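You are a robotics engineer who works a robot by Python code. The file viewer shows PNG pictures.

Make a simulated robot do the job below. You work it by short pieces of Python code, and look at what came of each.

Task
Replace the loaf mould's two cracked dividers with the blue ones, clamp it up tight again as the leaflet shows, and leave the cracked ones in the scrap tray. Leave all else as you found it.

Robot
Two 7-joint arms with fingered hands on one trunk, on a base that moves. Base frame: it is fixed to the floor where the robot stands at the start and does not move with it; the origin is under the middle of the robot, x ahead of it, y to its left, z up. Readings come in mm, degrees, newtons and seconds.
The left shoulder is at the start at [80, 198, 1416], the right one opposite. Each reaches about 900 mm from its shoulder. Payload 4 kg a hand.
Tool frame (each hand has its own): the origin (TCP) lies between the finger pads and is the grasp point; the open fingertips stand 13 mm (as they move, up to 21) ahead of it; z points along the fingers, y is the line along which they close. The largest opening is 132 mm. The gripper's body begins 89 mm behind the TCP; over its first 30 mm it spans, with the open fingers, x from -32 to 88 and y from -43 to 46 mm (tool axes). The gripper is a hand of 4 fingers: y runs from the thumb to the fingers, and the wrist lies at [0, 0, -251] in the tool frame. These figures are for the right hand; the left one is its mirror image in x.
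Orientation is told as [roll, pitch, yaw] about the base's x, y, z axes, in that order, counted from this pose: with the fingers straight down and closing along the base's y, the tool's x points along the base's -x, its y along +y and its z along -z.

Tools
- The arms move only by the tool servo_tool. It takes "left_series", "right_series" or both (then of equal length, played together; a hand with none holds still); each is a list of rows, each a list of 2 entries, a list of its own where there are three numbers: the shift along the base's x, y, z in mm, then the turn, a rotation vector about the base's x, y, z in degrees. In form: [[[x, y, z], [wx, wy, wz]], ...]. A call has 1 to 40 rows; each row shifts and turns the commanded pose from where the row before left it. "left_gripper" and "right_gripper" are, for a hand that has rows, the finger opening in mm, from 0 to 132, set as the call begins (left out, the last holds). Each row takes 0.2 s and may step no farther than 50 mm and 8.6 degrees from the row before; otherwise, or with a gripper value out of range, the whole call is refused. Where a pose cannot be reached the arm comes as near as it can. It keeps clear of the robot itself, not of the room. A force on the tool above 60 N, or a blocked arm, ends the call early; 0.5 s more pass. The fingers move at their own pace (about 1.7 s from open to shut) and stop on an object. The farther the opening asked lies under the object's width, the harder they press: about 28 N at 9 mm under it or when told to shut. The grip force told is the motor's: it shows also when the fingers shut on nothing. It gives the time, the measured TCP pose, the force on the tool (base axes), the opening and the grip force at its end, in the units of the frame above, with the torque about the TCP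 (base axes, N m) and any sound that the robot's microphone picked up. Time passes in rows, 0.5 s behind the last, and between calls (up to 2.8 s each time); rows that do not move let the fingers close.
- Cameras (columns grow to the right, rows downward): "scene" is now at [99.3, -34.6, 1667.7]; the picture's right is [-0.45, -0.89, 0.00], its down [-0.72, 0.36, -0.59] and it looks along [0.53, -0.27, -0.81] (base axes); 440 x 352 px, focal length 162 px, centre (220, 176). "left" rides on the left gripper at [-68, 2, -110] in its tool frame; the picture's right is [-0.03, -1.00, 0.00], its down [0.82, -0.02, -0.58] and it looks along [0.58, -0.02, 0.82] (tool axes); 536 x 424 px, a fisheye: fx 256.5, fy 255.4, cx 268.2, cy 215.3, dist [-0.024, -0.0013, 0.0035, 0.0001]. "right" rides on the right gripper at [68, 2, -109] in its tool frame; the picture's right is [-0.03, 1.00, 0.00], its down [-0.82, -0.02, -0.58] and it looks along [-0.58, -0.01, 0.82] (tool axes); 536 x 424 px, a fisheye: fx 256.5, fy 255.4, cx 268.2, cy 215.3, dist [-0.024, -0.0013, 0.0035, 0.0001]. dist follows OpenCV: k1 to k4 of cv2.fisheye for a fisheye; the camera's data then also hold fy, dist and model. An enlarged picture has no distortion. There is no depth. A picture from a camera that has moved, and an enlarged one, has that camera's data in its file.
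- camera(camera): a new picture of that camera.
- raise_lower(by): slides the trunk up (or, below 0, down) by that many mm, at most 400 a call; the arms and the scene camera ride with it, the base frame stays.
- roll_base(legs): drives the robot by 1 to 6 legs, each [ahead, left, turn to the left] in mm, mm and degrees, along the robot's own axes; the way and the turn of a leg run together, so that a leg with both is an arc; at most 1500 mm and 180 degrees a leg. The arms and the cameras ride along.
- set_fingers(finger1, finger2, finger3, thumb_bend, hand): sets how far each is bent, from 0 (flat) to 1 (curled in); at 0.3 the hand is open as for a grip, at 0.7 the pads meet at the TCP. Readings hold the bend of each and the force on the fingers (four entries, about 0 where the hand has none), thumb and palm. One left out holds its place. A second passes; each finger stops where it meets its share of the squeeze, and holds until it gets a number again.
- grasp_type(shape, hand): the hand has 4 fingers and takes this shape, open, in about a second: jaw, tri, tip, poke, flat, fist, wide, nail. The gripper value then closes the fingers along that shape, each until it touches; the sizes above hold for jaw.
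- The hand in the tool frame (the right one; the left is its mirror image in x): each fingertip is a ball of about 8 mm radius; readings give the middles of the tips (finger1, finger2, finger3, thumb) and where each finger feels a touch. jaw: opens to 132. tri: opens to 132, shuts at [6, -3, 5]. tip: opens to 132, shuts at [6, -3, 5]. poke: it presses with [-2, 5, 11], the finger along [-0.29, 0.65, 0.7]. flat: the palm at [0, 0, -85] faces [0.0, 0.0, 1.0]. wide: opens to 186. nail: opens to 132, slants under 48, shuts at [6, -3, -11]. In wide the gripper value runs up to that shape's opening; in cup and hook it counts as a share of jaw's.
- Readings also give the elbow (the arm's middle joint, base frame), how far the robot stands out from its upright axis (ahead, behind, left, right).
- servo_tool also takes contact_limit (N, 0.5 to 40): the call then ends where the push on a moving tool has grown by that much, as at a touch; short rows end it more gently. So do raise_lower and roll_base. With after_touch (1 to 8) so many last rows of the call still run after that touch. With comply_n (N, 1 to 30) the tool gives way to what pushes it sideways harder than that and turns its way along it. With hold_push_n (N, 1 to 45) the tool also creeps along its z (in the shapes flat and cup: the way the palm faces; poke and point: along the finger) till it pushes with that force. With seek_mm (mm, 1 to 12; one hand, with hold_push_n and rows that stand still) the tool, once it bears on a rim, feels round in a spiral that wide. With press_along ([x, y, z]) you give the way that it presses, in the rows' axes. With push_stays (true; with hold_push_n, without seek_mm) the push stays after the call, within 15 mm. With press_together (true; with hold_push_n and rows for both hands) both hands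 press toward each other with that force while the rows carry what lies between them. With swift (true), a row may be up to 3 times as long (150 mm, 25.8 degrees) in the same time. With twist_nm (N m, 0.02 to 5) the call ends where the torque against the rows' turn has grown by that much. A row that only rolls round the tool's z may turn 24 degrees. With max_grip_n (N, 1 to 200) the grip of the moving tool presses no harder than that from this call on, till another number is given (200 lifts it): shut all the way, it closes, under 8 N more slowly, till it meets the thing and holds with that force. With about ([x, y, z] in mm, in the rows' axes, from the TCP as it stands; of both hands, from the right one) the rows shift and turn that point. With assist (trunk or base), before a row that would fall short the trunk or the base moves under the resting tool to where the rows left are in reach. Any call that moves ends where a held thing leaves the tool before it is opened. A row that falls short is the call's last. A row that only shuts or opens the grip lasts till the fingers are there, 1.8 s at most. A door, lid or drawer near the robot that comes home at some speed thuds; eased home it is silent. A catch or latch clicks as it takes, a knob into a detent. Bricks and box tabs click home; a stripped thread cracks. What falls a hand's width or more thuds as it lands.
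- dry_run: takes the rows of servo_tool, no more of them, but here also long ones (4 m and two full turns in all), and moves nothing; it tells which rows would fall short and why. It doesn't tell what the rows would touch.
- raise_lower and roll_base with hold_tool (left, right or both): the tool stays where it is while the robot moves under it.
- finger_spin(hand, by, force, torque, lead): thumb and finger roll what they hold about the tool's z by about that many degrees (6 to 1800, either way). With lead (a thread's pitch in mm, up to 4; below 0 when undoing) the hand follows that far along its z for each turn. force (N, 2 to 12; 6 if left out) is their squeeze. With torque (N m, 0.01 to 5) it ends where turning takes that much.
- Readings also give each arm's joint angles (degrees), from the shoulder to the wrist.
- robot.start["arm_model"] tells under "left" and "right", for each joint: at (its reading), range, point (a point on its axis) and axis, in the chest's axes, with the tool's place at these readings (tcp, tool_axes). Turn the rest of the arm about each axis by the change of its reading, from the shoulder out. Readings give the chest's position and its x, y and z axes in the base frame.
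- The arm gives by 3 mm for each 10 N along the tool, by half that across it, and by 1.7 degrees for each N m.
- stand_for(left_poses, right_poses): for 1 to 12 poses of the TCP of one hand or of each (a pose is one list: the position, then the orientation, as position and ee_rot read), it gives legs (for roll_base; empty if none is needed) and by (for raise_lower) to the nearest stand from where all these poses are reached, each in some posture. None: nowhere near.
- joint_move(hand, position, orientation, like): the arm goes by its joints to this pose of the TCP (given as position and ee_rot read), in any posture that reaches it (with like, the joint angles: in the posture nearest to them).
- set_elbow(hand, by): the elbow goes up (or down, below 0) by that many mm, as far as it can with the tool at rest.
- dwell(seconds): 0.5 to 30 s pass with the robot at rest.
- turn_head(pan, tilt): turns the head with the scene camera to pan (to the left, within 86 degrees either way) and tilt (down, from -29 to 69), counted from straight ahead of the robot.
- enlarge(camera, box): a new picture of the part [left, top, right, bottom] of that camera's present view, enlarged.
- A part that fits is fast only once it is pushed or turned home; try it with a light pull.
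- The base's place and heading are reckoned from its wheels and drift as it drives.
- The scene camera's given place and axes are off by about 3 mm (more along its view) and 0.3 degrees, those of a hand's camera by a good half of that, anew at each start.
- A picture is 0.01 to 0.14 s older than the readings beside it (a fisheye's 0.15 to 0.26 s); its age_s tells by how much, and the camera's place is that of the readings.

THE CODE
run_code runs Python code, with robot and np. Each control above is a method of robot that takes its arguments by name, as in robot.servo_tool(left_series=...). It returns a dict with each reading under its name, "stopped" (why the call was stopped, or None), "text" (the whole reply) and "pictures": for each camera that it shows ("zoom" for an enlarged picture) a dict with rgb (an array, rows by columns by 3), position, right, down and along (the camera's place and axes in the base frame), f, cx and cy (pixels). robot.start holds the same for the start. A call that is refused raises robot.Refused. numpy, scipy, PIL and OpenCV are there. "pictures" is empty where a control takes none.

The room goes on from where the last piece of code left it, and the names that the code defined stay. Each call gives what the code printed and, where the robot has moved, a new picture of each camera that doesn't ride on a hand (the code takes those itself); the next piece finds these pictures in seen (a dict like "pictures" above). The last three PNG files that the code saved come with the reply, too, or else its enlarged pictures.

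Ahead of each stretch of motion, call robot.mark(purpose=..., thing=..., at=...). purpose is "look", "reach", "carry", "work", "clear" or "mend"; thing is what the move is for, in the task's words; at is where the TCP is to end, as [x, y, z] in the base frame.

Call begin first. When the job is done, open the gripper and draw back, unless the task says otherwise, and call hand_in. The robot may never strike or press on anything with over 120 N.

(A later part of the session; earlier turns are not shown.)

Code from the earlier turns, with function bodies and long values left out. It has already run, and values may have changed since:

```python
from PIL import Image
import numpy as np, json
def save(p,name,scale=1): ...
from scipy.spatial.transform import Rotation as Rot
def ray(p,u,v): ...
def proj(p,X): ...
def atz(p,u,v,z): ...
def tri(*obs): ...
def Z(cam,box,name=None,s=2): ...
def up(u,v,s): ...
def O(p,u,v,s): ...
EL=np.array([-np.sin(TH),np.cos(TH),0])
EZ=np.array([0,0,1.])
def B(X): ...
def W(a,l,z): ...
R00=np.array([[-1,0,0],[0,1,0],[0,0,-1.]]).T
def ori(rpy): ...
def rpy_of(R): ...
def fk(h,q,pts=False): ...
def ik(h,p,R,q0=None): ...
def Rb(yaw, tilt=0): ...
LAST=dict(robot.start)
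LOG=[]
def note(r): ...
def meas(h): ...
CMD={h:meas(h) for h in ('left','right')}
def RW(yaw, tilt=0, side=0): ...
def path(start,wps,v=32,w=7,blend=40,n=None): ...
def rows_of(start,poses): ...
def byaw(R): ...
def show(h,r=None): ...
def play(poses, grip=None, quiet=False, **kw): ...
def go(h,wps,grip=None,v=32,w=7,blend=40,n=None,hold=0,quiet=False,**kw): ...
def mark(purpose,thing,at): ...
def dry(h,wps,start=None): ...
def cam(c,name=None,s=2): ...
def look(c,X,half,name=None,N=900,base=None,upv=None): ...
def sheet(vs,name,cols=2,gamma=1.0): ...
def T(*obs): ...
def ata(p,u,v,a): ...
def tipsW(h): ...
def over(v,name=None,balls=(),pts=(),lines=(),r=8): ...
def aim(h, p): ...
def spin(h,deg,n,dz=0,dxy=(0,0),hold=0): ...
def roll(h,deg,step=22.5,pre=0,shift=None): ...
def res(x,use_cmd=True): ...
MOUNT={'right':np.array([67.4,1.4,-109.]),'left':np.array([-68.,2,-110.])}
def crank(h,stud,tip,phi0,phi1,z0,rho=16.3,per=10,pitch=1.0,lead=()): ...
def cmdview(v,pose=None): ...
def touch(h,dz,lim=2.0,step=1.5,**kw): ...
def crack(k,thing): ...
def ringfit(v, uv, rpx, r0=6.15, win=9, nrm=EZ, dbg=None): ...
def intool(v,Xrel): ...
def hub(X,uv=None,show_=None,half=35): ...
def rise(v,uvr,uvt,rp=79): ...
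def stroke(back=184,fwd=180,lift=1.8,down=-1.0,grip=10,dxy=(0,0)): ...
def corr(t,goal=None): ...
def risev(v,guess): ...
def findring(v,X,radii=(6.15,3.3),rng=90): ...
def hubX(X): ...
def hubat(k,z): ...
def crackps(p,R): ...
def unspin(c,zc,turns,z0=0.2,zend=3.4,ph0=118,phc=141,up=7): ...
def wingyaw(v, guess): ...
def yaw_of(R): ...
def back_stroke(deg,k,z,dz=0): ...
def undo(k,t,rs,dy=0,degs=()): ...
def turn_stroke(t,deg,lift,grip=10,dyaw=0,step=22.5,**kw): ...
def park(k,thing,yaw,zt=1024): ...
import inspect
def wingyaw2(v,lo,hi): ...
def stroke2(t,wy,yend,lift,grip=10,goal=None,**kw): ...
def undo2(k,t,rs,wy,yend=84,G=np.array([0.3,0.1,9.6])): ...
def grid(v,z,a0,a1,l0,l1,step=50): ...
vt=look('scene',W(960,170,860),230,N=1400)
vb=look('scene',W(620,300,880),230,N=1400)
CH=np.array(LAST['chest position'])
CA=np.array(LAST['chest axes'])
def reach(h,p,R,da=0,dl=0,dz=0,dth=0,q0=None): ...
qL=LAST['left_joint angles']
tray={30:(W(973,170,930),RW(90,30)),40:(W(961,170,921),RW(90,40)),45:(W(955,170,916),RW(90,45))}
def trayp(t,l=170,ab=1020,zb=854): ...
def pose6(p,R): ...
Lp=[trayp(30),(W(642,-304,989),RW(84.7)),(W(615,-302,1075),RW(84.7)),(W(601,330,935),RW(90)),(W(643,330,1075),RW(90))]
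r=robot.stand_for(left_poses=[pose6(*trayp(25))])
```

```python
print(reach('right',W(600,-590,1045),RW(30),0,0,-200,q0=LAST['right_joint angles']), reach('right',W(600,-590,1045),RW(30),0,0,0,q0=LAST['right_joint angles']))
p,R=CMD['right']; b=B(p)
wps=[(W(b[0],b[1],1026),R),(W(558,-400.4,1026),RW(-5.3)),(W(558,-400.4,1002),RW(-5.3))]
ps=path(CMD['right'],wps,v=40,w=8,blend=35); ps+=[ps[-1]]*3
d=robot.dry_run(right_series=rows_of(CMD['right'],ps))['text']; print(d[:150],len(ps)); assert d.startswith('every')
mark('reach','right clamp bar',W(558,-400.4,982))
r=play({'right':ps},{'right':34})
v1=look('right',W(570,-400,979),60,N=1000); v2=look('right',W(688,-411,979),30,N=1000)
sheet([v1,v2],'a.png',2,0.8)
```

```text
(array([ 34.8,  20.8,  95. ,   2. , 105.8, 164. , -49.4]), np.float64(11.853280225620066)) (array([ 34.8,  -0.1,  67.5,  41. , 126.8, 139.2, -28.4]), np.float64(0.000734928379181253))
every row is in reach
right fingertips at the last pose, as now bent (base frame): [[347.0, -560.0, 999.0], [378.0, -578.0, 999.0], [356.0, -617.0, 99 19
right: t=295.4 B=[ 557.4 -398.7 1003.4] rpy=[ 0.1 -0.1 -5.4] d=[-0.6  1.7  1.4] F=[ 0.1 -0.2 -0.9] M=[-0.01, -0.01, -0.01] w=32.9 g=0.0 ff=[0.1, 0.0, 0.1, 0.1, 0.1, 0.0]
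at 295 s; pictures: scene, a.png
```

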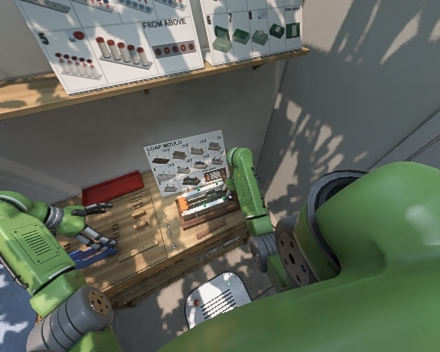

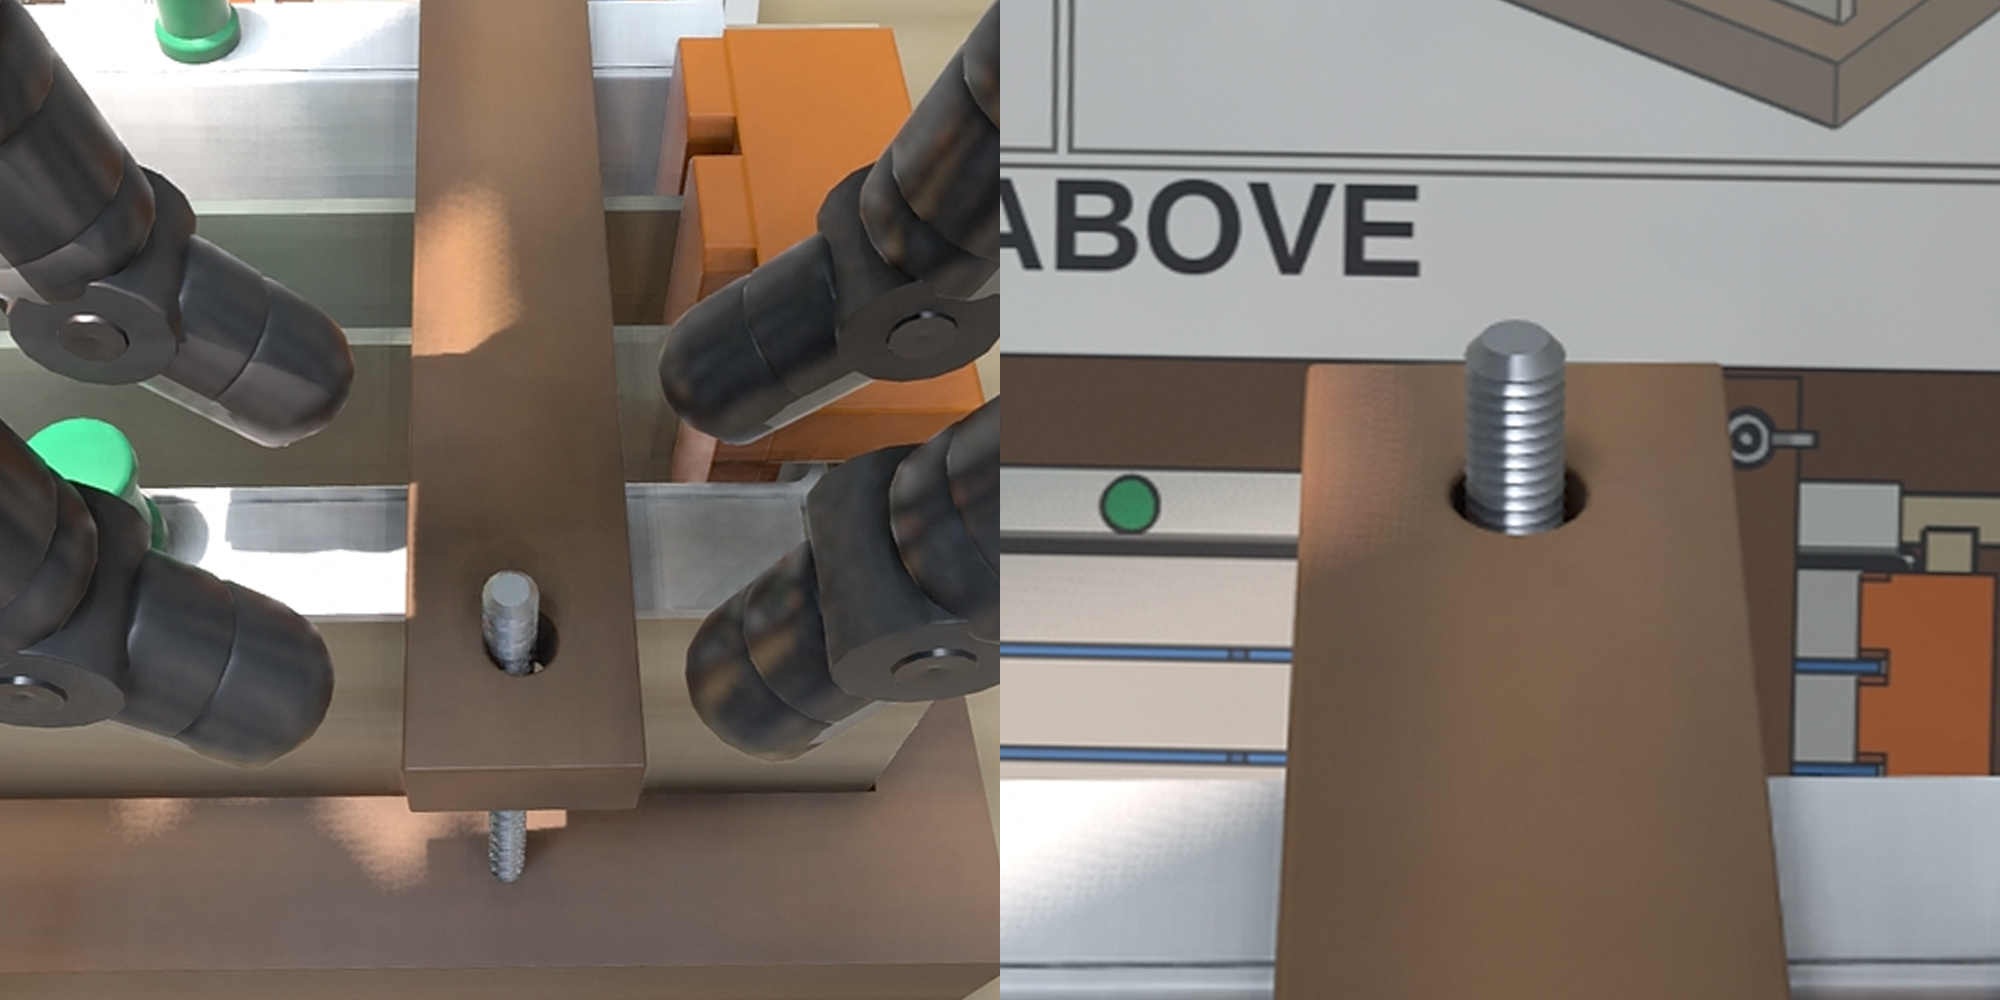

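```python
def tz(v,u,w,z):
    X=atz(v,u,w,z); return X,intool(v,X-v['position'])
for z in (979.3,):
    C=[tz(v1,404,769,z),tz(v1,646,765,z),tz(v2,306,365,z),tz(v2,722,363,z)]
    for X,tt in C: print(B(X),tt)
    print(np.linalg.norm(C[0][0]-C[1][0]),np.linalg.norm(C[2][0]-C[3][0]),np.linalg.norm(C[0][0]-C[2][0]))
for nm,v,u,w,z in [('NR',v1,511,591,990),('FR',v2,515,338,990),('pin',v1,82,462,984),('combNL',v1,703,415,976),('combFL',v1,679,39,976),('combFR',v1,892,29,977),('flangeN',v1,300,615,965.5),('flangeI',v1,300,487,965.5)]:
    X,tt=tz(v,u,w,z); print(nm,B(X),tt)
# knuckle side faces (x = -18+9, 18+9 in the tool)
Rt=v1['tool'][1]
def attx(v,u,w,x,h='right'):
    o,d=ray(v,u,w); d=v['tool'][1].T@d; m=np.array(MOUNT[h]); return m+d*(x-m[0])/d[0]
for nm,u,w,x in [('kn in',95,337,-9),('kn in bottom',105,384,-9),('kn out',923,337,-9),('nail in',280,446,-18),('ball in',354,372,-18),('ball out',660,375,-18),('kn in outer',10,320,-9)]: print(nm,attx(v1,u,w,x))
print((np.array(LAST['right_fingertips'])-meas('right')[0])@meas('right')[1])
```

```text
[ 537.5 -386.5  979.3] [21.3 11.2 24.8]
[ 535.3 -412.1  979.3] [ 21.1 -14.6  24.8]
[ 703.9 -400.3  979.3] [-145.7   13.1   25.1]
[ 701.6 -426.4  979.3] [-145.8  -13.2   25. ]
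25.776498508337546 26.227781832410933 166.9901791493214
NR [ 552.  -399.4  990. ] [ 5.7 -0.3 14.1]
FR [ 688.5 -412.   990. ] [-131.4    0.    14.3]
pin [ 577.1 -351.4  984. ] [-14.8  49.8  20.2]
combNL [ 581.7 -427.3  976. ] [-26.6 -25.4  28.1]
combFL [ 652.7 -436.6  976. ] [-98.1 -27.9  28.2]
combFR [ 650.4 -469.7  977. ] [-98.9 -61.1  27.2]
flangeN [ 563.9 -374.2  965.5] [-3.8 25.8 38.7]
flangeI [ 582.8 -374.7  965.5] [-22.7  27.2  38.7]
kn in [ -9.   39.3 -10.6]
kn in bottom [-9.  40.3 -3.1]
kn out [ -9.  -39.8 -10. ]
nail in [-18.   27.   21.8]
ball in [-18.   16.8   7.2]
ball out [-18.  -17.1   8. ]
kn in outer [ -9.   46.6 -13.2]
[[590.9 373.2 998.2]
 [622.  356.4 998.1]
 [597.5 312.9 997.6]
 [566.8 329.7 997. ]]
at 295 s; pictures: none, as the robot has not moved
```

```python
p,R=CMD['right']; q=p+R@np.array([0.8,-1.1,21.4])
ps=[(p+(q-p)*np.array([min(1,s*2.5),min(1,s*2.5),s]),RW(-5.1)) for s in (0.2,0.42,0.64,0.82,0.94,1,1,1)]
r=play({'right':ps},contact_limit=3)
v1=look('right',W(560,-400,979),55,N=1000); save(v1,'a.png')
```

```text
right: t=297.9 B=[ 555.8 -402.   981.2] rpy=[ 0.1  0.1 -5.5] d=[-1.3 -0.6  0.6] F=[-0.4 -0.4  1.3] M=[0.03, -0.01, -0.02] w=32.9 g=0.0 ff=[0.0, 0.4, 0.1, 0.0, 0.1, 0.0]
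at 298 s; pictures: scene, a.png
```

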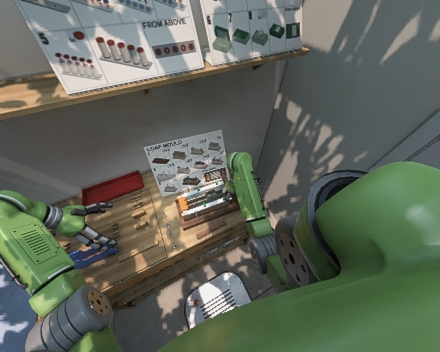

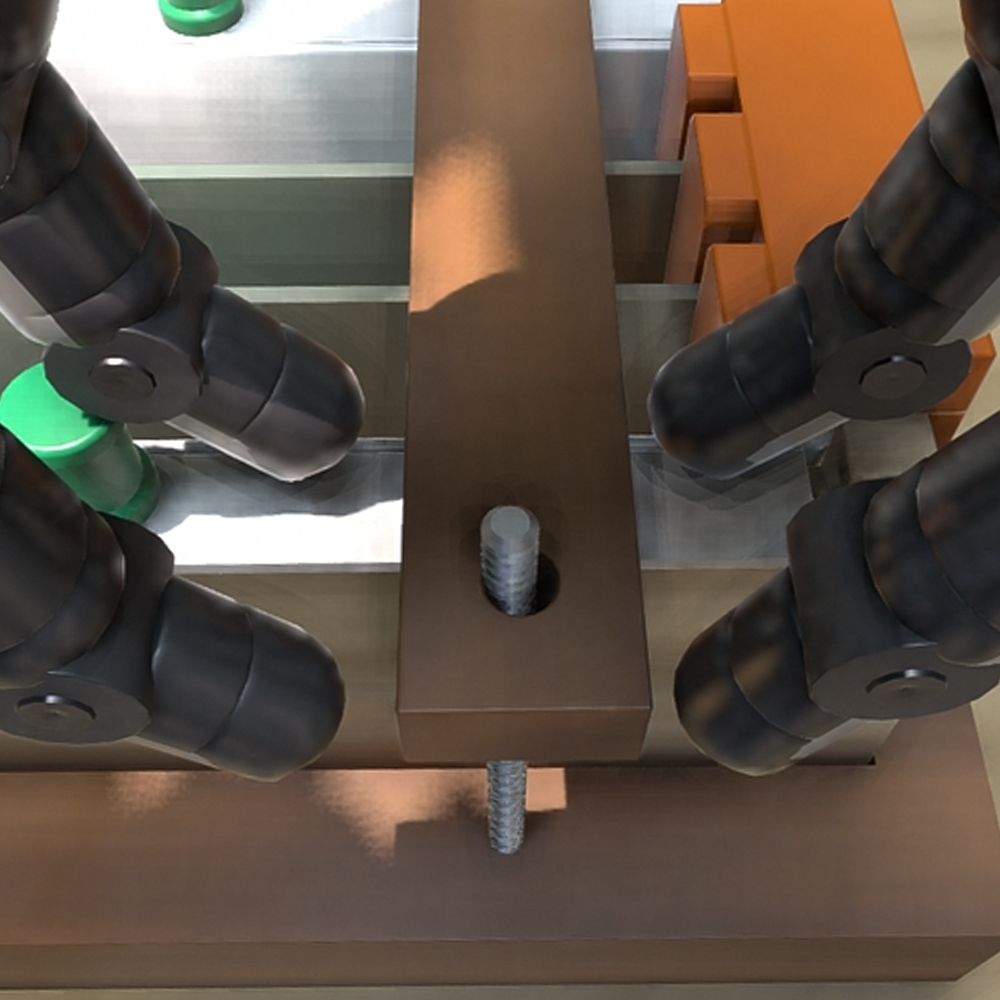

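```python
def pairz(v,u1,u2,L):
    d1=v['tool'][1].T@ray(v,*u1)[1]; d2=v['tool'][1].T@ray(v,*u2)[1]; d1=d1/d1[2]; d2=d2/d2[2]; s=L/np.linalg.norm(d1-d2); m=np.array(MOUNT[v['cam']]); return m+s*d1,m+s*d2
print(pairz(v1,(397,710),(650,706),25.55))
r=play({'right':[CMD['right']]*5},{'right':0},max_grip_n=20)
v1=look('right',W(560,-400,979),55,N=1000); v2=look('right',W(688,-411,979),30,N=1000); sheet([v1,v2],'a.png',2,0.8)
```

```text
(array([20.1, 11.5,  5.7]), array([ 19.8, -14.1,   5.7]))
right: t=299.4 B=[ 555.6 -402.1  980.7] rpy=[ 0.1  0.2 -5.4] d=[-1.5 -0.7  0.1] F=[-0.9 -0.4  0.6] M=[0.0, 0.04, 0.0] w=21.2 g=20.0 ff=[18.4, 17.6, 16.5, 0.0, 19.6, 0.0]
at 299 s; pictures: scene, a.png
```

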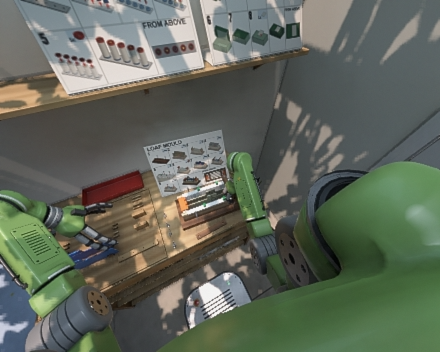

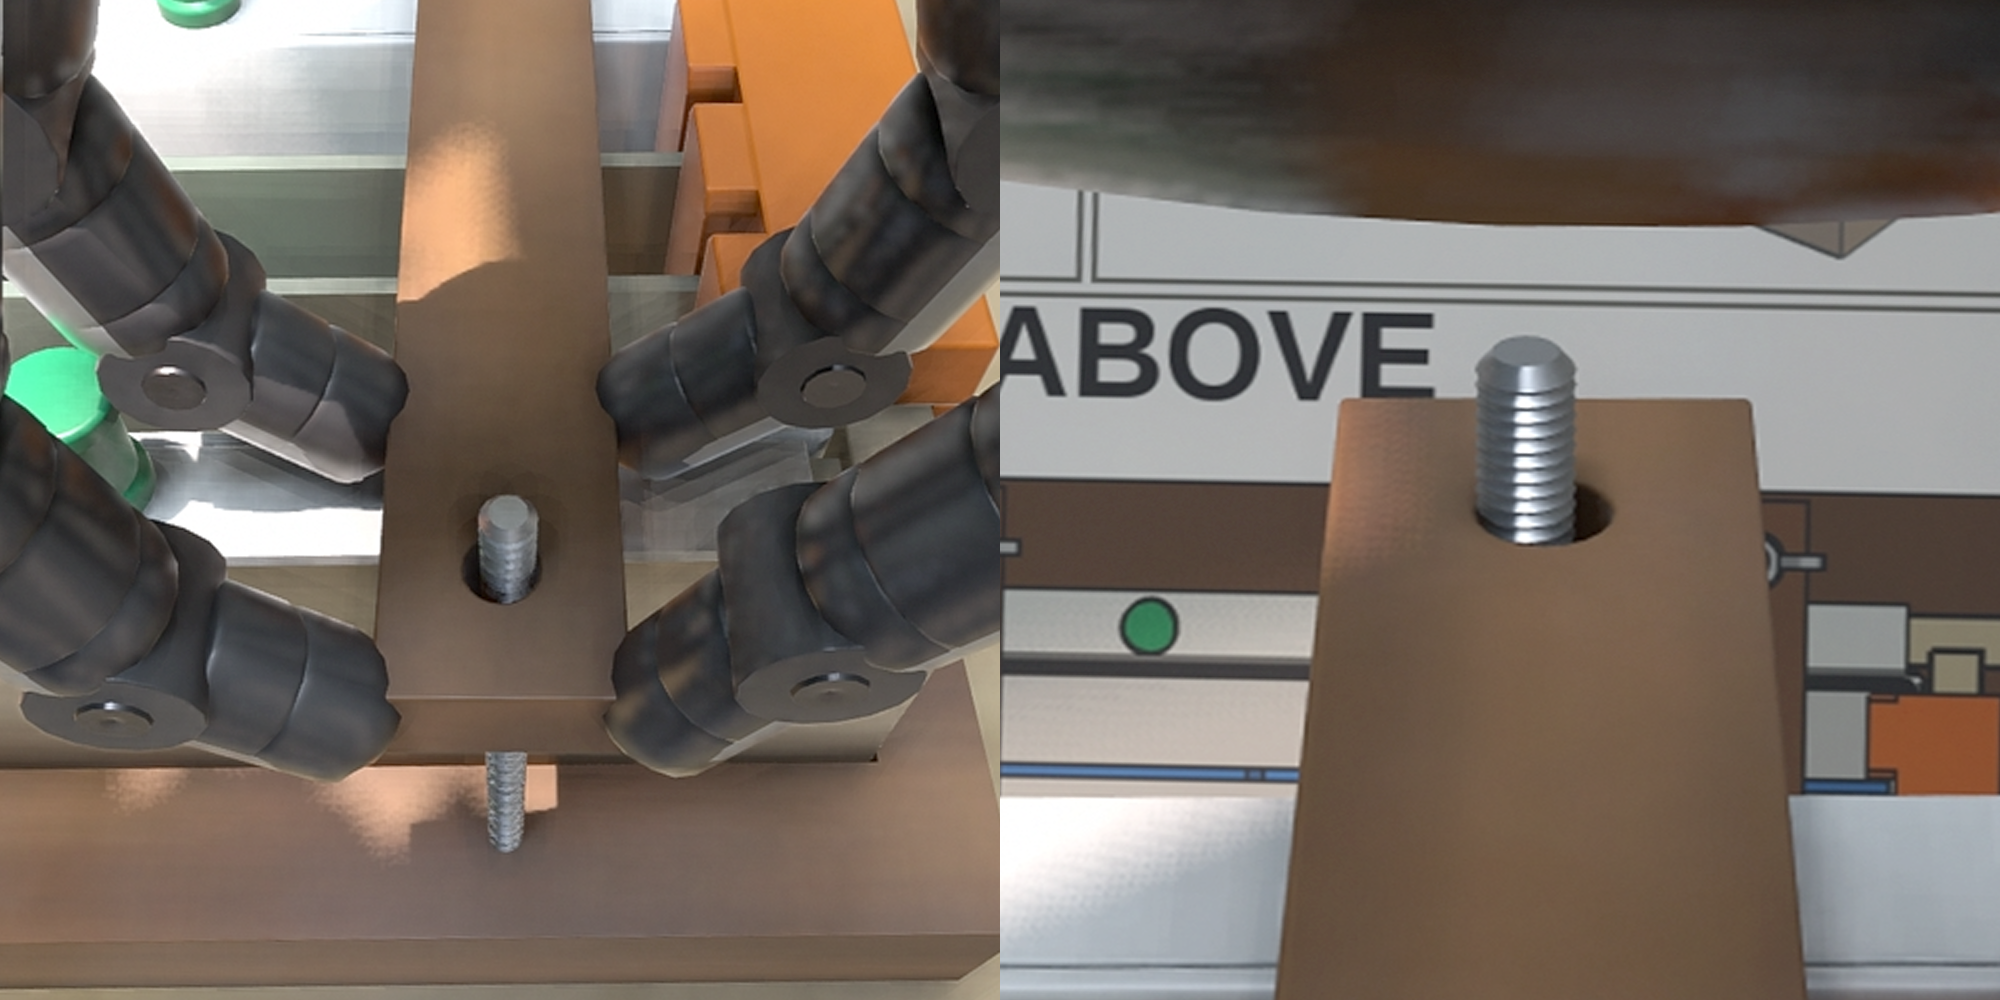

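```python
mark('carry','right clamp bar',W(600,-600,1030))
p,R=CMD['right']; R2=RW(-4.6)
r=play({'right':[(p+EZ*d,R2) for d in (1.5,3.5,5.5,7,7,7)]},contact_limit=5)
v3=look('right',W(560,-400,986),55,N=1000); v4=look('right',W(688,-411,986),30,N=1000); sheet([v3,v4],'a.png',2,0.8)
```

```text
right: t=300.9 B=[ 555.5 -400.1  988.2] rpy=[ 0.1  0.2 -4.9] d=[-1.6  1.3  0.6] F=[ 0.7 -0.9  0.1] M=[-0.04, 0.02, 0.02] w=21.2 g=19.9 ff=[18.5, 17.7, 16.5, 0.0, 19.5, 0.0]
at 301 s; pictures: scene, a.png
```

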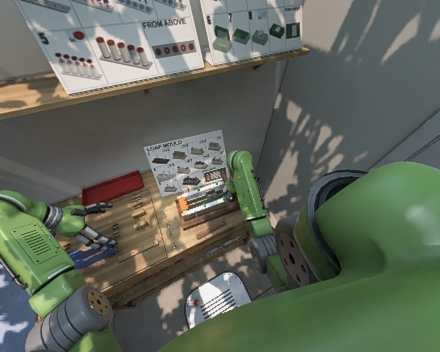

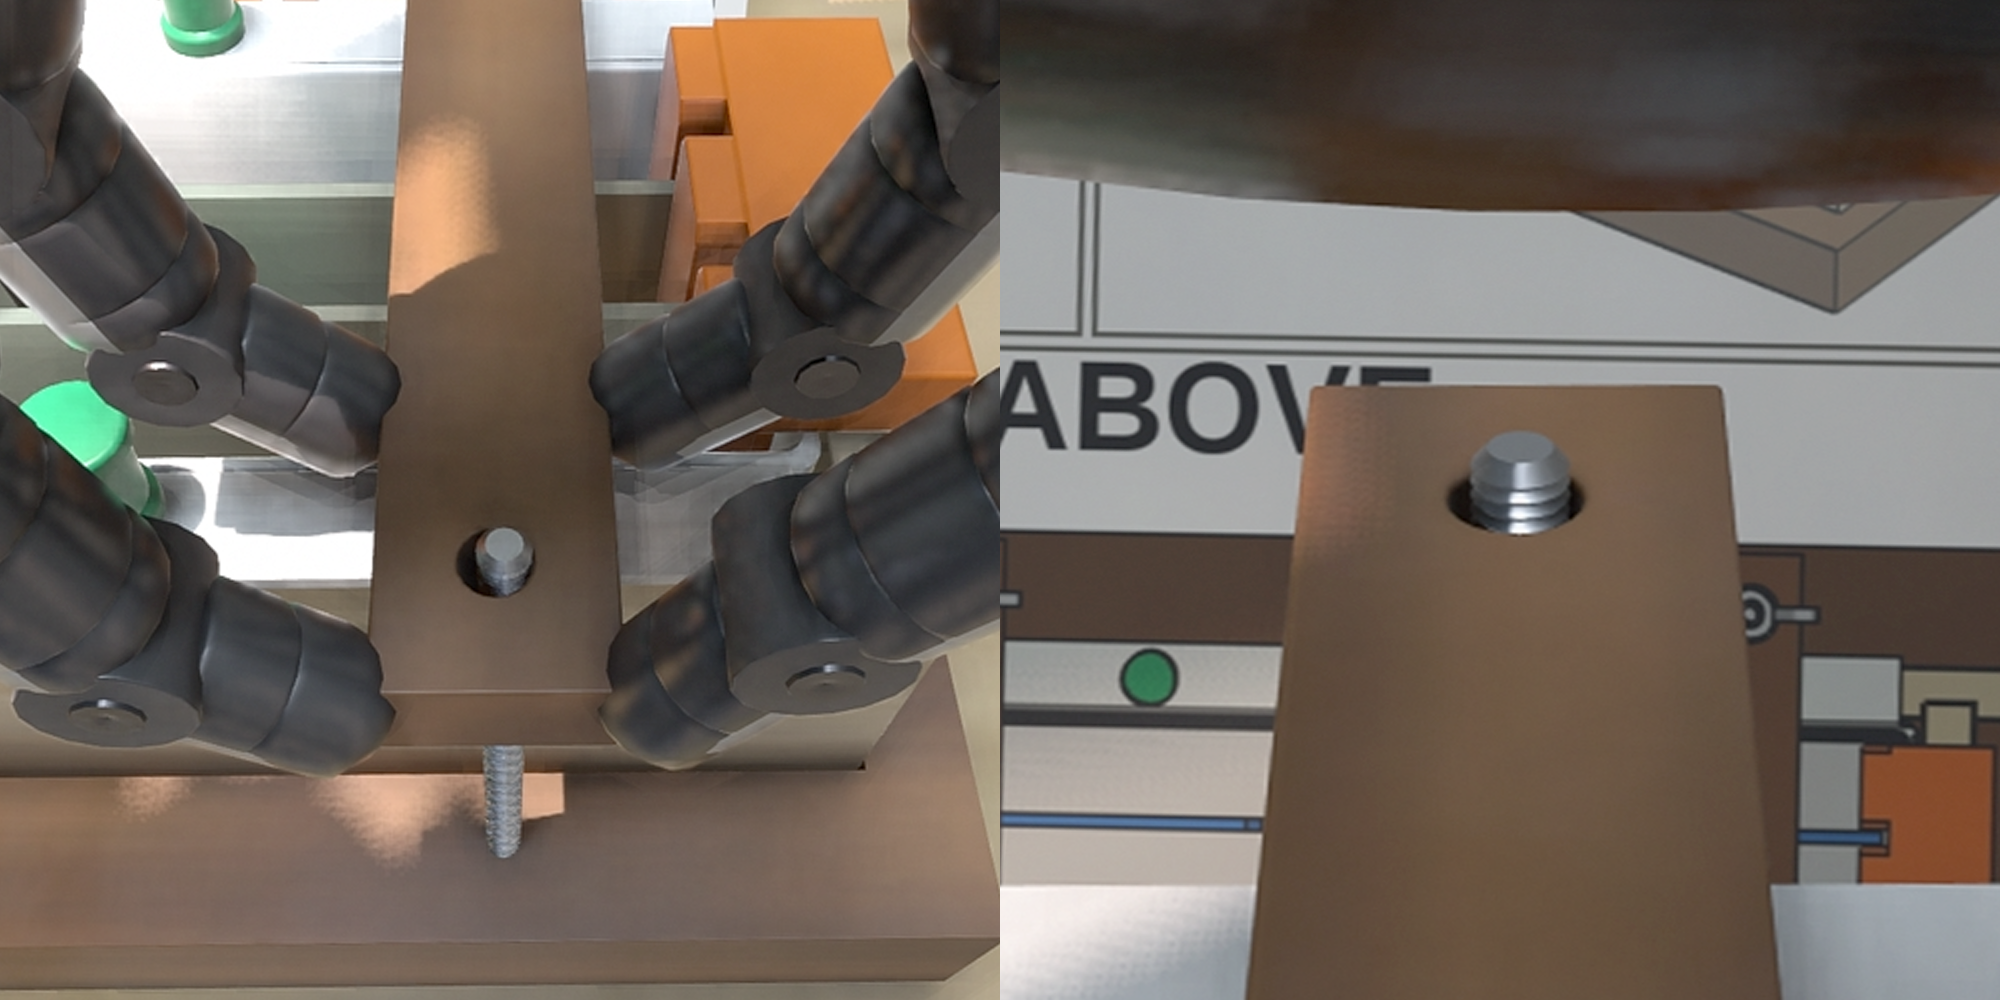

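```python
for P in [(640,-545,1025),(660,-550,1025),(680,-550,1025),(680,-560,1025),(700,-560,1025)]:
    for yw in (0,):
        q,e=reach('right',W(*P),RW(yw),0,0,-200,q0=LAST['right_joint angles']); q0,e0=reach('right',W(*P),RW(yw),0,0,0,q0=LAST['right_joint angles'])
        print(P,yw,round(e,1),np.round(q),round(e0,1),np.round(q0))
for P,Rr in [((615,-302,989),RW(84.7)),((642,-304,989),RW(84.7)),((642,-304,1080),RW(84.7)),((660,-100,1090),RW(88)),((700,170,1090),RW(90,10)),((850,170,1020),RW(90,30))]:
    q,e=reach('left',W(*P),Rr,0,0,-200,q0=qL); pts=fk('left',q,True)[2]; print(P,round(e,1),np.round(q),[np.round(B(CH+W(0,0,-200)+CA.T@x)).tolist() for x in pts[2:6]])
vs=look('scene',W(628,-303,980),50,N=1000); vl=look('left',W(628,-303,980),50,N=1000); sheet([vs,vl],'a.png',2)
```

```text
(640, -545, 1025) 0 0.0 [ 28.  17.  93.   8. 106. 164. -12.] 0.0 [ 28.   3.  62.  41. 130. 134.  12.]
(660, -550, 1025) 0 0.0 [ 27.  23.  85.  10. 106. 164. -12.] 0.0 [ 27.  10.  56.  39. 131. 133.  14.]
(680, -550, 1025) 0 0.0 [ 26.  28.  77.  12. 106. 164. -10.] 0.0 [ 26.  16.  50.  39. 132. 132.  15.]
(680, -560, 1025) 0 0.0 [ 27.  30.  75.  13. 107. 163. -11.] 0.0 [ 27.  17.  48.  39. 132. 132.  14.]
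(700, -560, 1025) 0 0.0 [ 26.  35.  68.  14. 109. 160.  -7.] 0.0 [ 26.  24.  39.  40. 132. 131.  16.]
(615, -302, 989) 0.0 [-43.  33.  62.  20. 114. 154. -27.] [[285.0, 12.0, 1092.0], [404.0, -101.0, 1143.0], [479.0, -173.0, 1152.0], [615.0, -302.0, 1240.0]]
(642, -304, 989) 0.0 [-42.  41.  52.  22. 117. 152. -27.] [[300.0, 2.0, 1105.0], [424.0, -109.0, 1148.0], [501.0, -178.0, 1155.0], [642.0, -304.0, 1240.0]]
(642, -304, 1080) 0.0 [-42.  54.  55.   9. 106. 163. -37.] [[319.0, -15.0, 1132.0], [429.0, -113.0, 1220.0], [505.0, -182.0, 1234.0], [642.0, -304.0, 1331.0]]
(660, -100, 1090) 31.0 [-21.  25.  95.   2. 106. 164. -55.] [[283.0, 49.0, 1079.0], [402.0, 2.0, 1194.0], [497.0, -35.0, 1214.0], [661.0, -101.0, 1324.0]]
(700, 170, 1090) 9.1 [ 12.  20.  95.  13. 108. 164. -85.] [[273.0, 87.0, 1074.0], [408.0, 116.0, 1176.0], [505.0, 137.0, 1208.0], [665.0, 172.0, 1335.0]]
(850, 170, 1020) 0.0 [ 11.  33.  35.  63. 140. 127. -53.] [[309.0, 92.0, 1092.0], [476.0, 123.0, 1063.0], [571.0, 141.0, 1101.0], [724.0, 170.0, 1238.0]]
at 301 s; pictures: a.png
```

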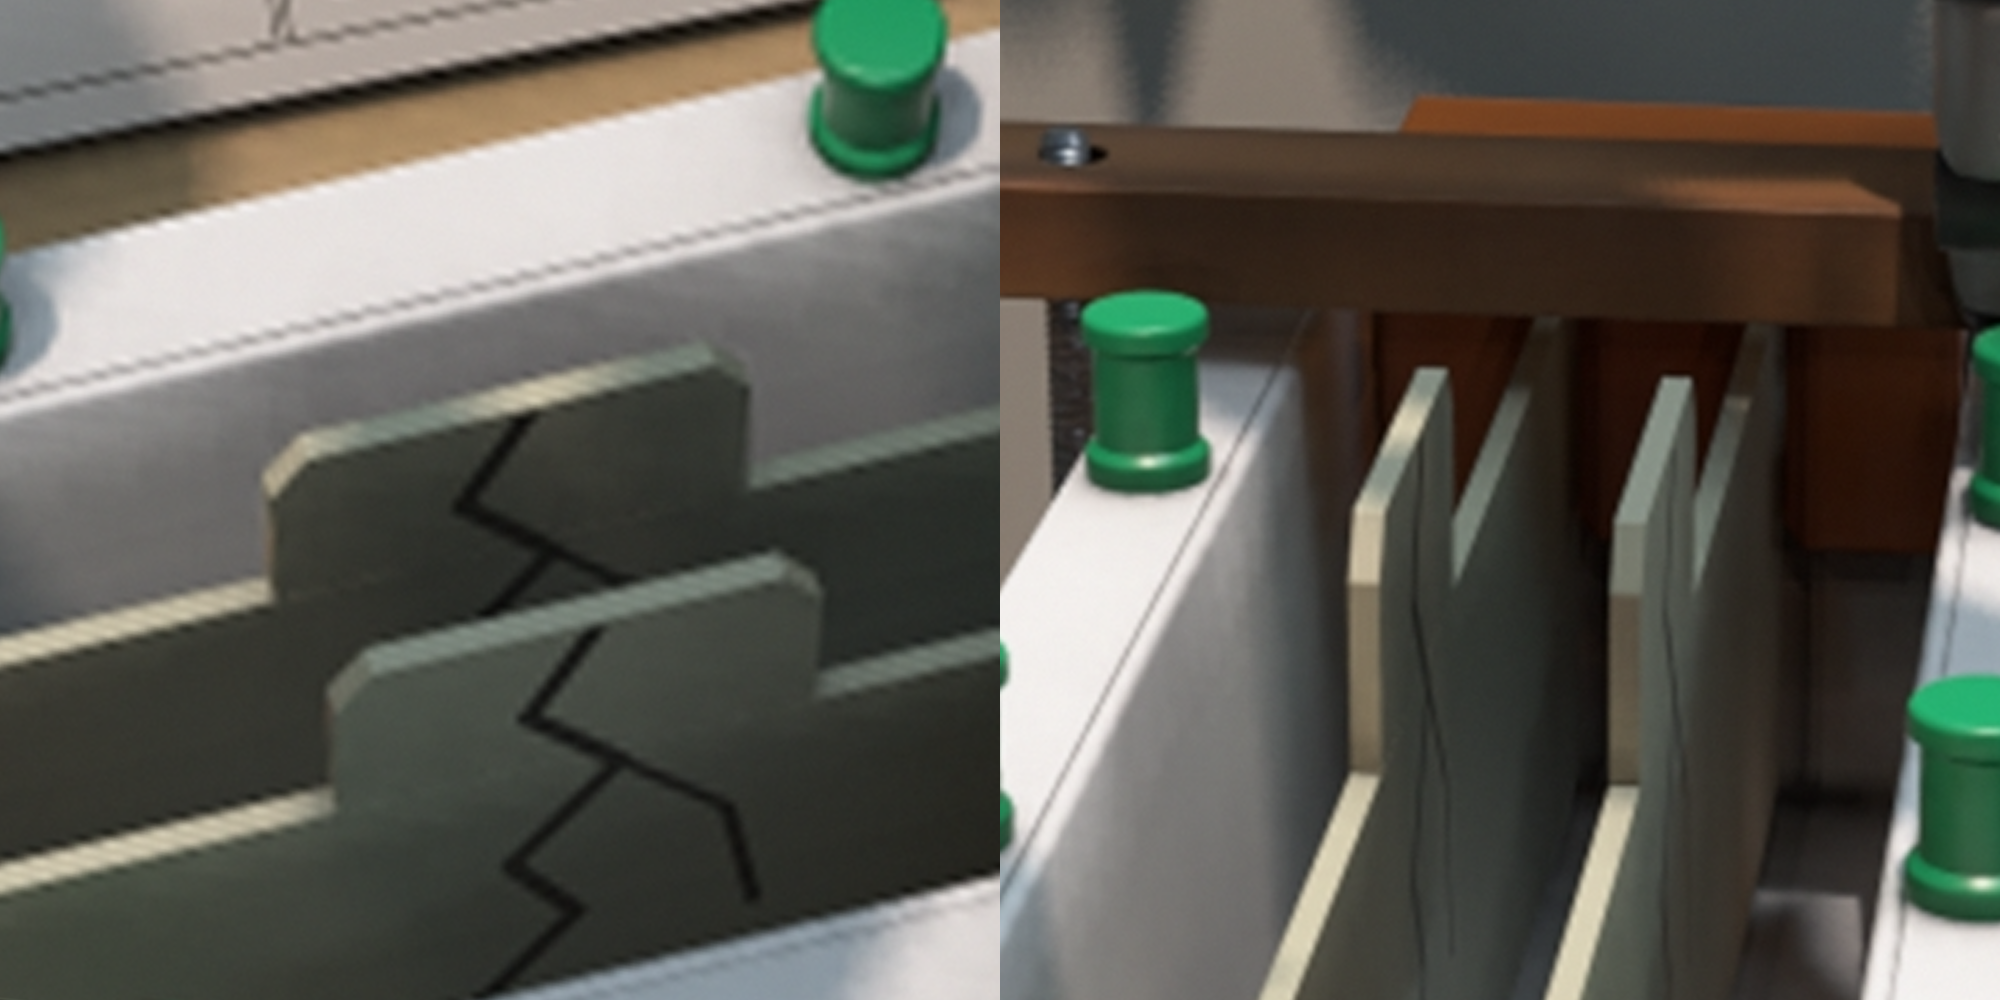

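```python
for dz in (-170,-185,-200):
    print('dz',dz)
    for P,Rr in [((615,-302,1075),RW(84.7)),((642,-304,1075),RW(84.7)),((680,-250,1082),RW(86)),((715,-170,1082),RW(88)),((730,-100,1082),RW(90)),((735,0,1082),RW(90)),((745,60,1070),RW(90,5)),((780,140,1040),RW(90,15)),((880,170,1000),RW(90,28))]:
        q,e=reach('left',W(*P),Rr,0,0,dz,q0=qL); print('  ',P,round(e,1),np.round(q))
    for tl in (32,35,38):
        q,e=reach('left',*trayp(tl),0,0,dz,q0=[0,30,30,50,120,140,-80]); print('   tray',tl,round(e,1),np.round(q))
T1=tri((vs,302,437),(vl,368,511)); T2=tri((vs,710,352),(vl,432,369)); T3=tri((vs,365,655),(vl,631,521)); T4=tri((vs,779,560),(vl,676,378))
for X,e in (T1,T2,T3,T4): print(B(X),e)
```

```text
dz -170
   (615, -302, 1075) 0.0 [-43.  41.  66.  11. 107. 162. -34.]
   (642, -304, 1075) 0.0 [-42.  48.  55.  14. 110. 159. -33.]
   (680, -250, 1082) 0.0 [-35.  48.  57.  13. 109. 161. -40.]
   (715, -170, 1082) 0.0 [-26.  44.  63.  11. 107. 162. -48.]
   (730, -100, 1082) 0.0 [-19.  40.  69.   9. 106. 164. -55.]
   (735, 0, 1082) 0.0 [ -8.  35.  78.   5. 106. 164. -66.]
   (745, 60, 1070) 0.0 [ -1.  26.  78.  18. 109. 161. -70.]
   (780, 140, 1040) 0.0 [  8.  21.  67.  36. 126. 142. -62.]
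   (880, 170, 1000) 0.0 [ 10.  45.  12.  67. 144. 119. -48.]
   tray 32 2.0 [  9.  71. -12.  35. 164.  74. -30.]
   tray 35 0.9 [  9.  65. -12.  46. 164.  76. -31.]
   tray 38 2.8 [  9.  60. -12.  54. 164.  76. -31.]
dz -185
   (615, -302, 1075) 0.0 [-43.  43.  66.   9. 106. 164. -36.]
   (642, -304, 1075) 0.0 [-42.  50.  55.  12. 108. 161. -35.]
   (680, -250, 1082) 0.0 [-35.  50.  57.  10. 107. 162. -42.]
   (715, -170, 1082) 0.0 [-26.  47.  63.   8. 106. 164. -50.]
   (730, -100, 1082) 0.0 [-19.  43.  70.   5. 106. 164. -55.]
   (735, 0, 1082) 1.5 [ -8.  37.  79.   2. 106. 164. -66.]
   (745, 60, 1070) 0.0 [ -1.  29.  79.  15. 107. 163. -72.]
   (780, 140, 1040) 0.0 [  8.  23.  69.  34. 125. 144. -64.]
   (880, 170, 1000) 0.0 [ 10.  46.  13.  67. 143. 121. -50.]
   tray 32 0.0 [  9.  68.  -2.  30. 164.  76. -31.]
   tray 35 0.0 [  9.  59.   2.  39. 164.  77. -31.]
   tray 38 0.0 [  9.  56.  -1.  49. 164.  78. -32.]
dz -200
   (615, -302, 1075) 0.0 [-43.  46.  67.   5. 106. 164. -36.]
   (642, -304, 1075) 0.0 [-42.  53.  55.  10. 107. 163. -37.]
   (680, -250, 1082) 0.0 [-35.  53.  57.   8. 106. 164. -43.]
   (715, -170, 1082) 0.0 [-26.  49.  64.   5. 106. 164. -50.]
   (730, -100, 1082) 0.6 [-19.  46.  70.   2. 106. 164. -55.]
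   (735, 0, 1082) 9.7 [ -8.  39.  79.   2. 106. 164. -66.]
   (745, 60, 1070) 0.0 [ -1.  31.  80.  11. 105. 164. -73.]
   (780, 140, 1040) 0.0 [  8.  25.  70.  32. 123. 146. -65.]
   (880, 170, 1000) 0.0 [ 10.  47.  15.  66. 142. 123. -51.]
   tray 32 0.0 [  9.  67.  -1.  32. 163.  79. -32.]
   tray 35 0.0 [  9.  59.   3.  40. 162.  80. -32.]
   tray 38 0.0 [  9.  54.   5.  46. 163.  80. -32.]
[ 639.6 -286.2  984.7] [0.5, 0.5]
[ 635.4 -328.1  984.3] [0.9, 0.9]
[ 613.9 -283.6  985. ] [0.7, 0.7]
[ 610.1 -325.8  984.7] [0.8, 0.8]
at 301 s; pictures: none, as the robot has not moved
```

```python
p,R=CMD['right']; BARR=(p-EZ*7,R)
r=play({'right':[(p+EZ*d,R) for d in (3,7,11,15,19,23)]},contact_limit=4); assert not r['stopped']
p,R=CMD['right']; b=B(p)
pr=path(CMD['right'],[(W(b[0]+1,b[1],1030),R),(W(680,-552,1025),R)],v=28,blend=14)
pl=path(CMD['left'],[(W(614,-290,1065),RW(84.6)),(W(614,-304.7,1006),RW(84.6))],v=36,w=6,blend=45); pl+=[pl[-1]]*4
n=max(len(pr),len(pl)); pr+=[pr[-1]]*(n-len(pr)); pl+=[pl[-1]]*(n-len(pl))
d=robot.dry_run(right_series=rows_of(CMD['right'],pr),left_series=rows_of(CMD['left'],pl))['text']; print(d[:200]); assert d.startswith('every')
mark('reach','cracked divider (near)',W(614,-304.7,987))
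r=play({'right':pr,'left':pl},{'left':11})
v1=look('left',W(622,-305,990),45,N=1000,upv=-EL); v2=look('right',W(627,-305,985),45,N=1000); sheet([v1,v2],'a.png',2,0.8)
```

```text
right: t=302.4 B=[ 557.2 -401.2 1012.1] rpy=[ 0.1  0.2 -4.9] d=[0.1 0.2 1.5] F=[ 1.   0.5 -1.1] M=[0.0, 0.02, -0.01] w=21.2 g=19.6 ff=[18.6, 17.7, 16.6, 0.0, 19.6, 0.0]
every row is in reach
left fingertips at the last pose, as now bent (base frame): [[387.0, -472.0, 1012.0], [370.0, -504.0, 1012.0], [499.0, -575.0, 1012.0], [517.0, -544.0, 1012.0]]
right fingertips 
right: t=307.1 B=[ 678.4 -550.1 1025.7] rpy=[ 0.1  0.1 -4.9] d=[-1.6  1.9  0.7] F=[-1.   0.8 -0.6] M=[-0.01, 0.02, -0.03] w=20.9 g=20.2 ff=[18.8, 18.2, 16.9, 0.0, 20.1, 0.1]
left: t=307.1 B=[ 615.3 -303.6 1015.4] rpy=[ 0.1  0.  84.5] d=[1.3 1.1 9.4] F=[-0.4  0.6 -1. ] M=[-0.01, -0.01, -0.03] w=11.9 g=0.1 ff=[0.1, 0.0, 0.1, 0.0, 0.0, 0.0]
at 307 s; pictures: scene, a.png
```

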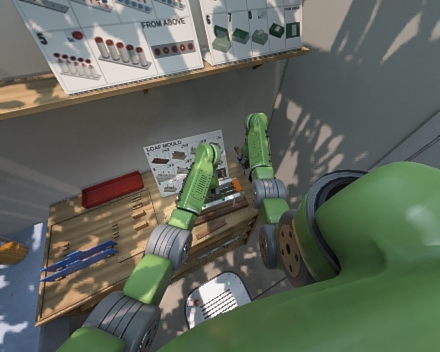

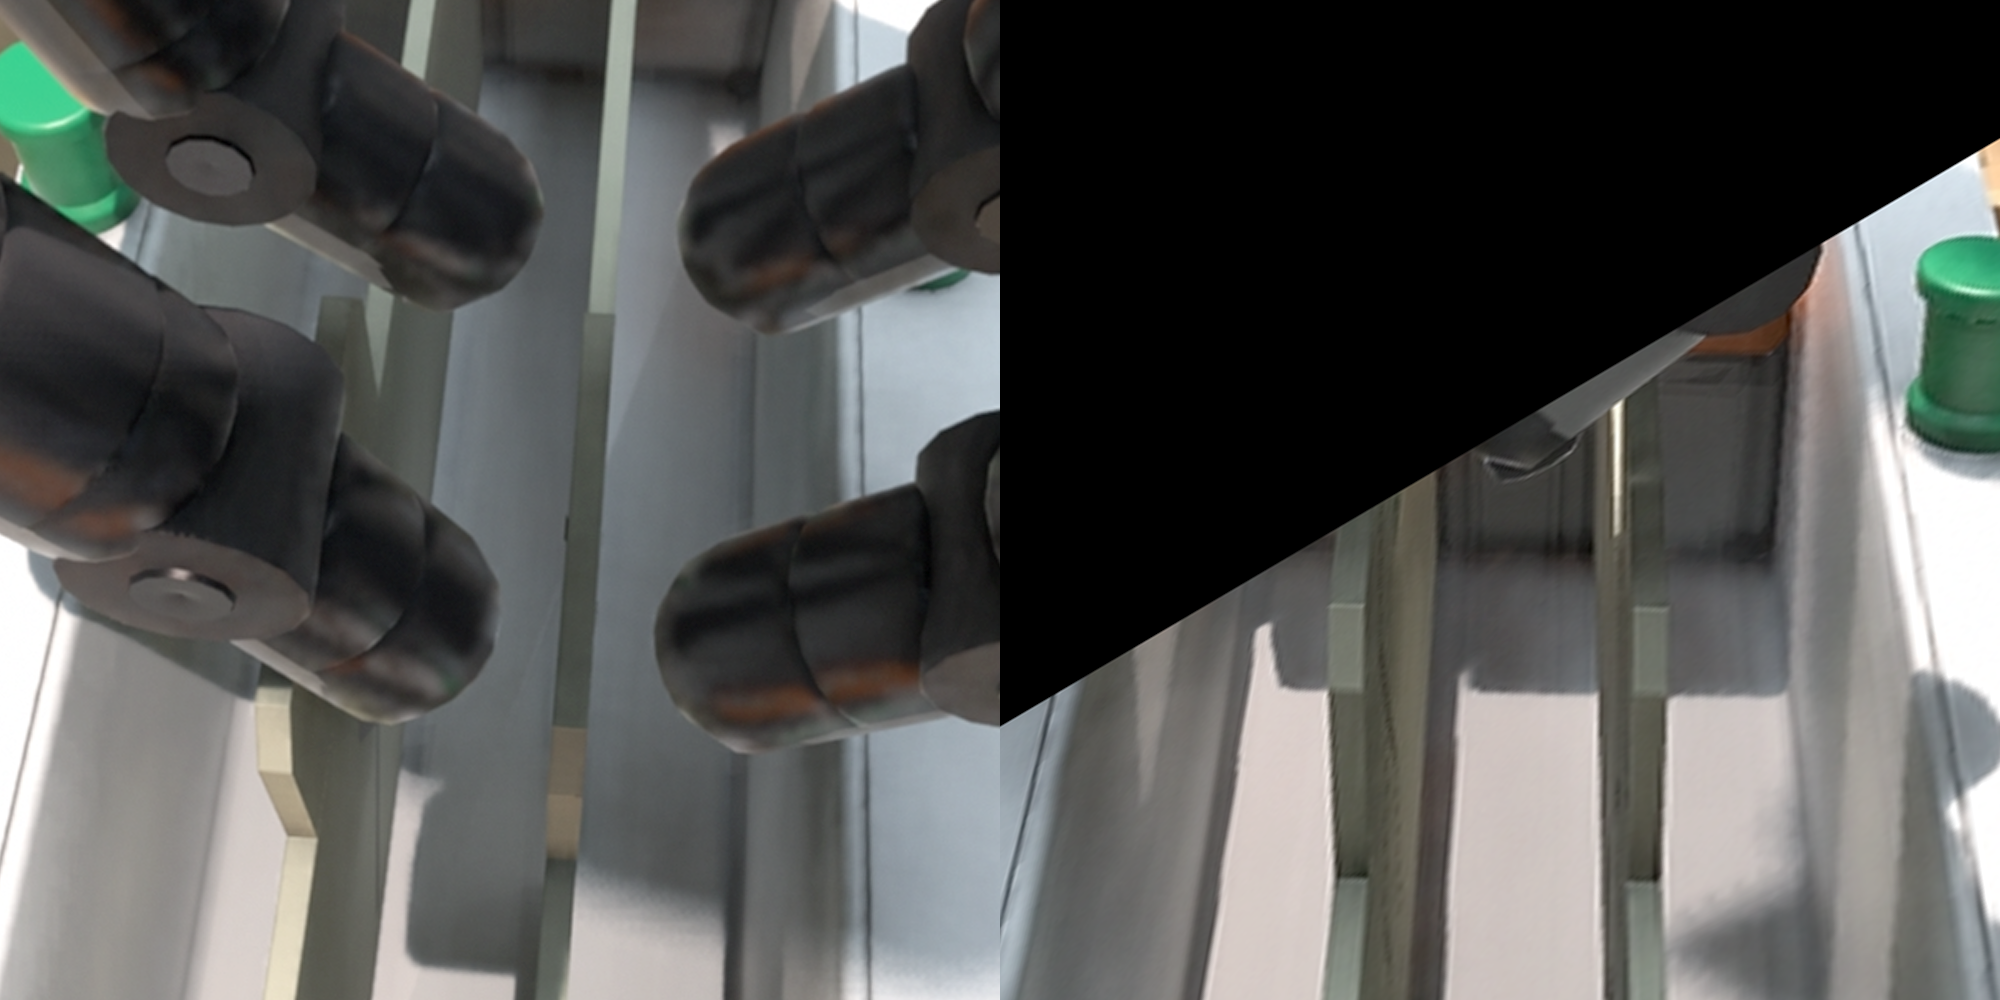

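```python
print(LOG[-1]['text'][:1500])
r=robot.camera(camera='left'); print(B(r['pictures']['left']['position']), B(meas('left')[0]+meas('left')[1]@np.array(MOUNT['left'])))
print(pairz(v1,(569,727),(274,688),25.7), pairz(v1,(599,314),(343,298),25.7), pairz(v1,(569,727),(599,314),42.3))
for u,w in [(569,727),(599,314),(274,688),(343,298)]: X,tt=tz(v1,u,w,986); print(B(X),tt)
for nm,u,w,x in [('b',498,603,-18),('b',655,632,-18),('b',543,212,18),('b',679,235,18),('kn',182,598,-27),('kn',208,166,9)]: print(nm,attx(v1,u,w,x,'left'))
```

```text
clock: 307.1
left_position: [443.2, -523.8, 1015.4]
left_ee_rot: [0.1, 0.0, 61.0]
left_ft_force: [-0.1, 0.7, -1.0]
left_mean force: [-0.27, 0.13, -0.13]
left_moment: [-0.01, -0.01, -0.03]
left_width: 11.9
left_grasp_force: 0.1
left_shape: jaw
left_bend: [0.67, 0.67, 0.67, 0.66]
left_finger forces: [0.1, 0.0, 0.1, 0.0, 0.0, 0.0]
left_fingertips: [[-17.5, 13.3, 5.0], [17.9, 13.5, 4.8], [18.0, -14.3, 5.6], [-17.6, -14.3, 4.8]]
left_joint angles: [-43.1, 26.1, 35.5, 41.9, 133.1, 129.9, -8.9]
left_elbow: [320.7, -239.5, 1233.6]
right_position: [402.8, -775.0, 1025.7]
right_ee_rot: [0.1, 0.1, -28.4]
right_ft_force: [-0.6, 1.1, -0.6]
right_mean force: [-0.03, 0.19, -0.21]
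right_moment: [0.0, 0.02, -0.03]
right_width: 20.9
right_grasp_force: 20.2
right_shape: wide
right_bend: [0.64, 0.64, 0.65, 0.64]
right_finger forces: [18.8, 18.2, 16.9, 0.0, 20.1, 0.1]
right_fingertips: [[17.3, 18.7, 5.2], [-18.8, 18.0, 3.7], [-17.1, -16.9, 4.2], [18.1, -17.2, 5.3]]
right_touch: [[18.1, 14.6, 4.7], [-18.2, 14.2, 4.3], [-17.9, -13.7, 3.7], [17.7, -11.9, 4.8]]
right_joint angles: [25.9, 14.6, 49.8, 41.6, 130.2, 134.2, 18.9]
right_elbow: [204.2, -539.0, 1229.9]
left joints allow a turn about the tool's z of: [170.0, -190.0]
right joints allow a turn about the tool's z of: [170.0, -200.0]
trunk travel left (down, up): [-834.0, 5.0]
robot x, y, heading: [75.5, -171.3, -24.2]
stands out: [599.0, 275.0, 291.0, 483.0]
chest position: [78.1, -173.2, 1432.9]
chest axes: [[0.9148, -0.4039, -0.0027], [0.4039,
[ 620.3 -235.7 1124.5] [ 620.  -235.8 1125.4]
(array([-19.4,   1.3,  26.4]), array([-18.2, -24.3,  26.4])) (array([25.4,  1. , 30.4]), array([ 25.1, -24.7,  30.4])) (array([-19.2,   1.3,  26.9]), array([23.1,  1. , 26.9]))
[ 616.  -284.9  986. ] [-18.6   1.3  28.5]
[ 612.3 -327.5  986. ] [24.1  1.  28.5]
[ 641.8 -288.6  986. ] [-17.4 -24.7  28.5]
[ 637.5 -329.6  986. ] [ 23.8 -24.4  28.5]
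b [-18.   -4.6   4.5]
b [-18.    7.3   7.5]
b [18.  -4.2  4.5]
b [18.   7.3  6.4]
kn [-27.  -23.5 -12.8]
kn [  9.  -28.7 -10.2]
at 307 s; pictures: none, as the robot has not moved
```

```python
p,R=CMD['left']; p=p+EZ*8.8; CMD['left']=(p,R)
q=p+R@np.array([2.7,-0.2,26.5]); R2=RW(84.4)
ps=[(p+(q-p)*np.array([min(1,s*2.5),min(1,s*2.5),s]),R2) for s in (0.17,0.35,0.53,0.7,0.84,0.94,1,1,1)]
r=play({'left':ps},{'left':7},contact_limit=3)
def lookt(h,x,half,N=1000,upx=1):
    p,R=meas(h); return look(h,p+R@np.array(x,float),half,N=N,upv=R@np.array([1.0 if h=='left' else -1.0,0,0]))
v1=lookt('left',(0,-8,0),42); save(v1,'a.png')
```

```text
left: t=310.2 B=[ 617.1 -305.9  991.4] rpy=[-0.   0.1 84.5] d=[3.1 1.5 3.1] F=[-0.4  0.   2.2] M=[-0.02, -0.08, -0.03] w=7.1 g=0.0 ff=[0.1, 0.0, 2.3, 0.0, 0.0, 0.0]
at 310 s; pictures: scene, a.png
```

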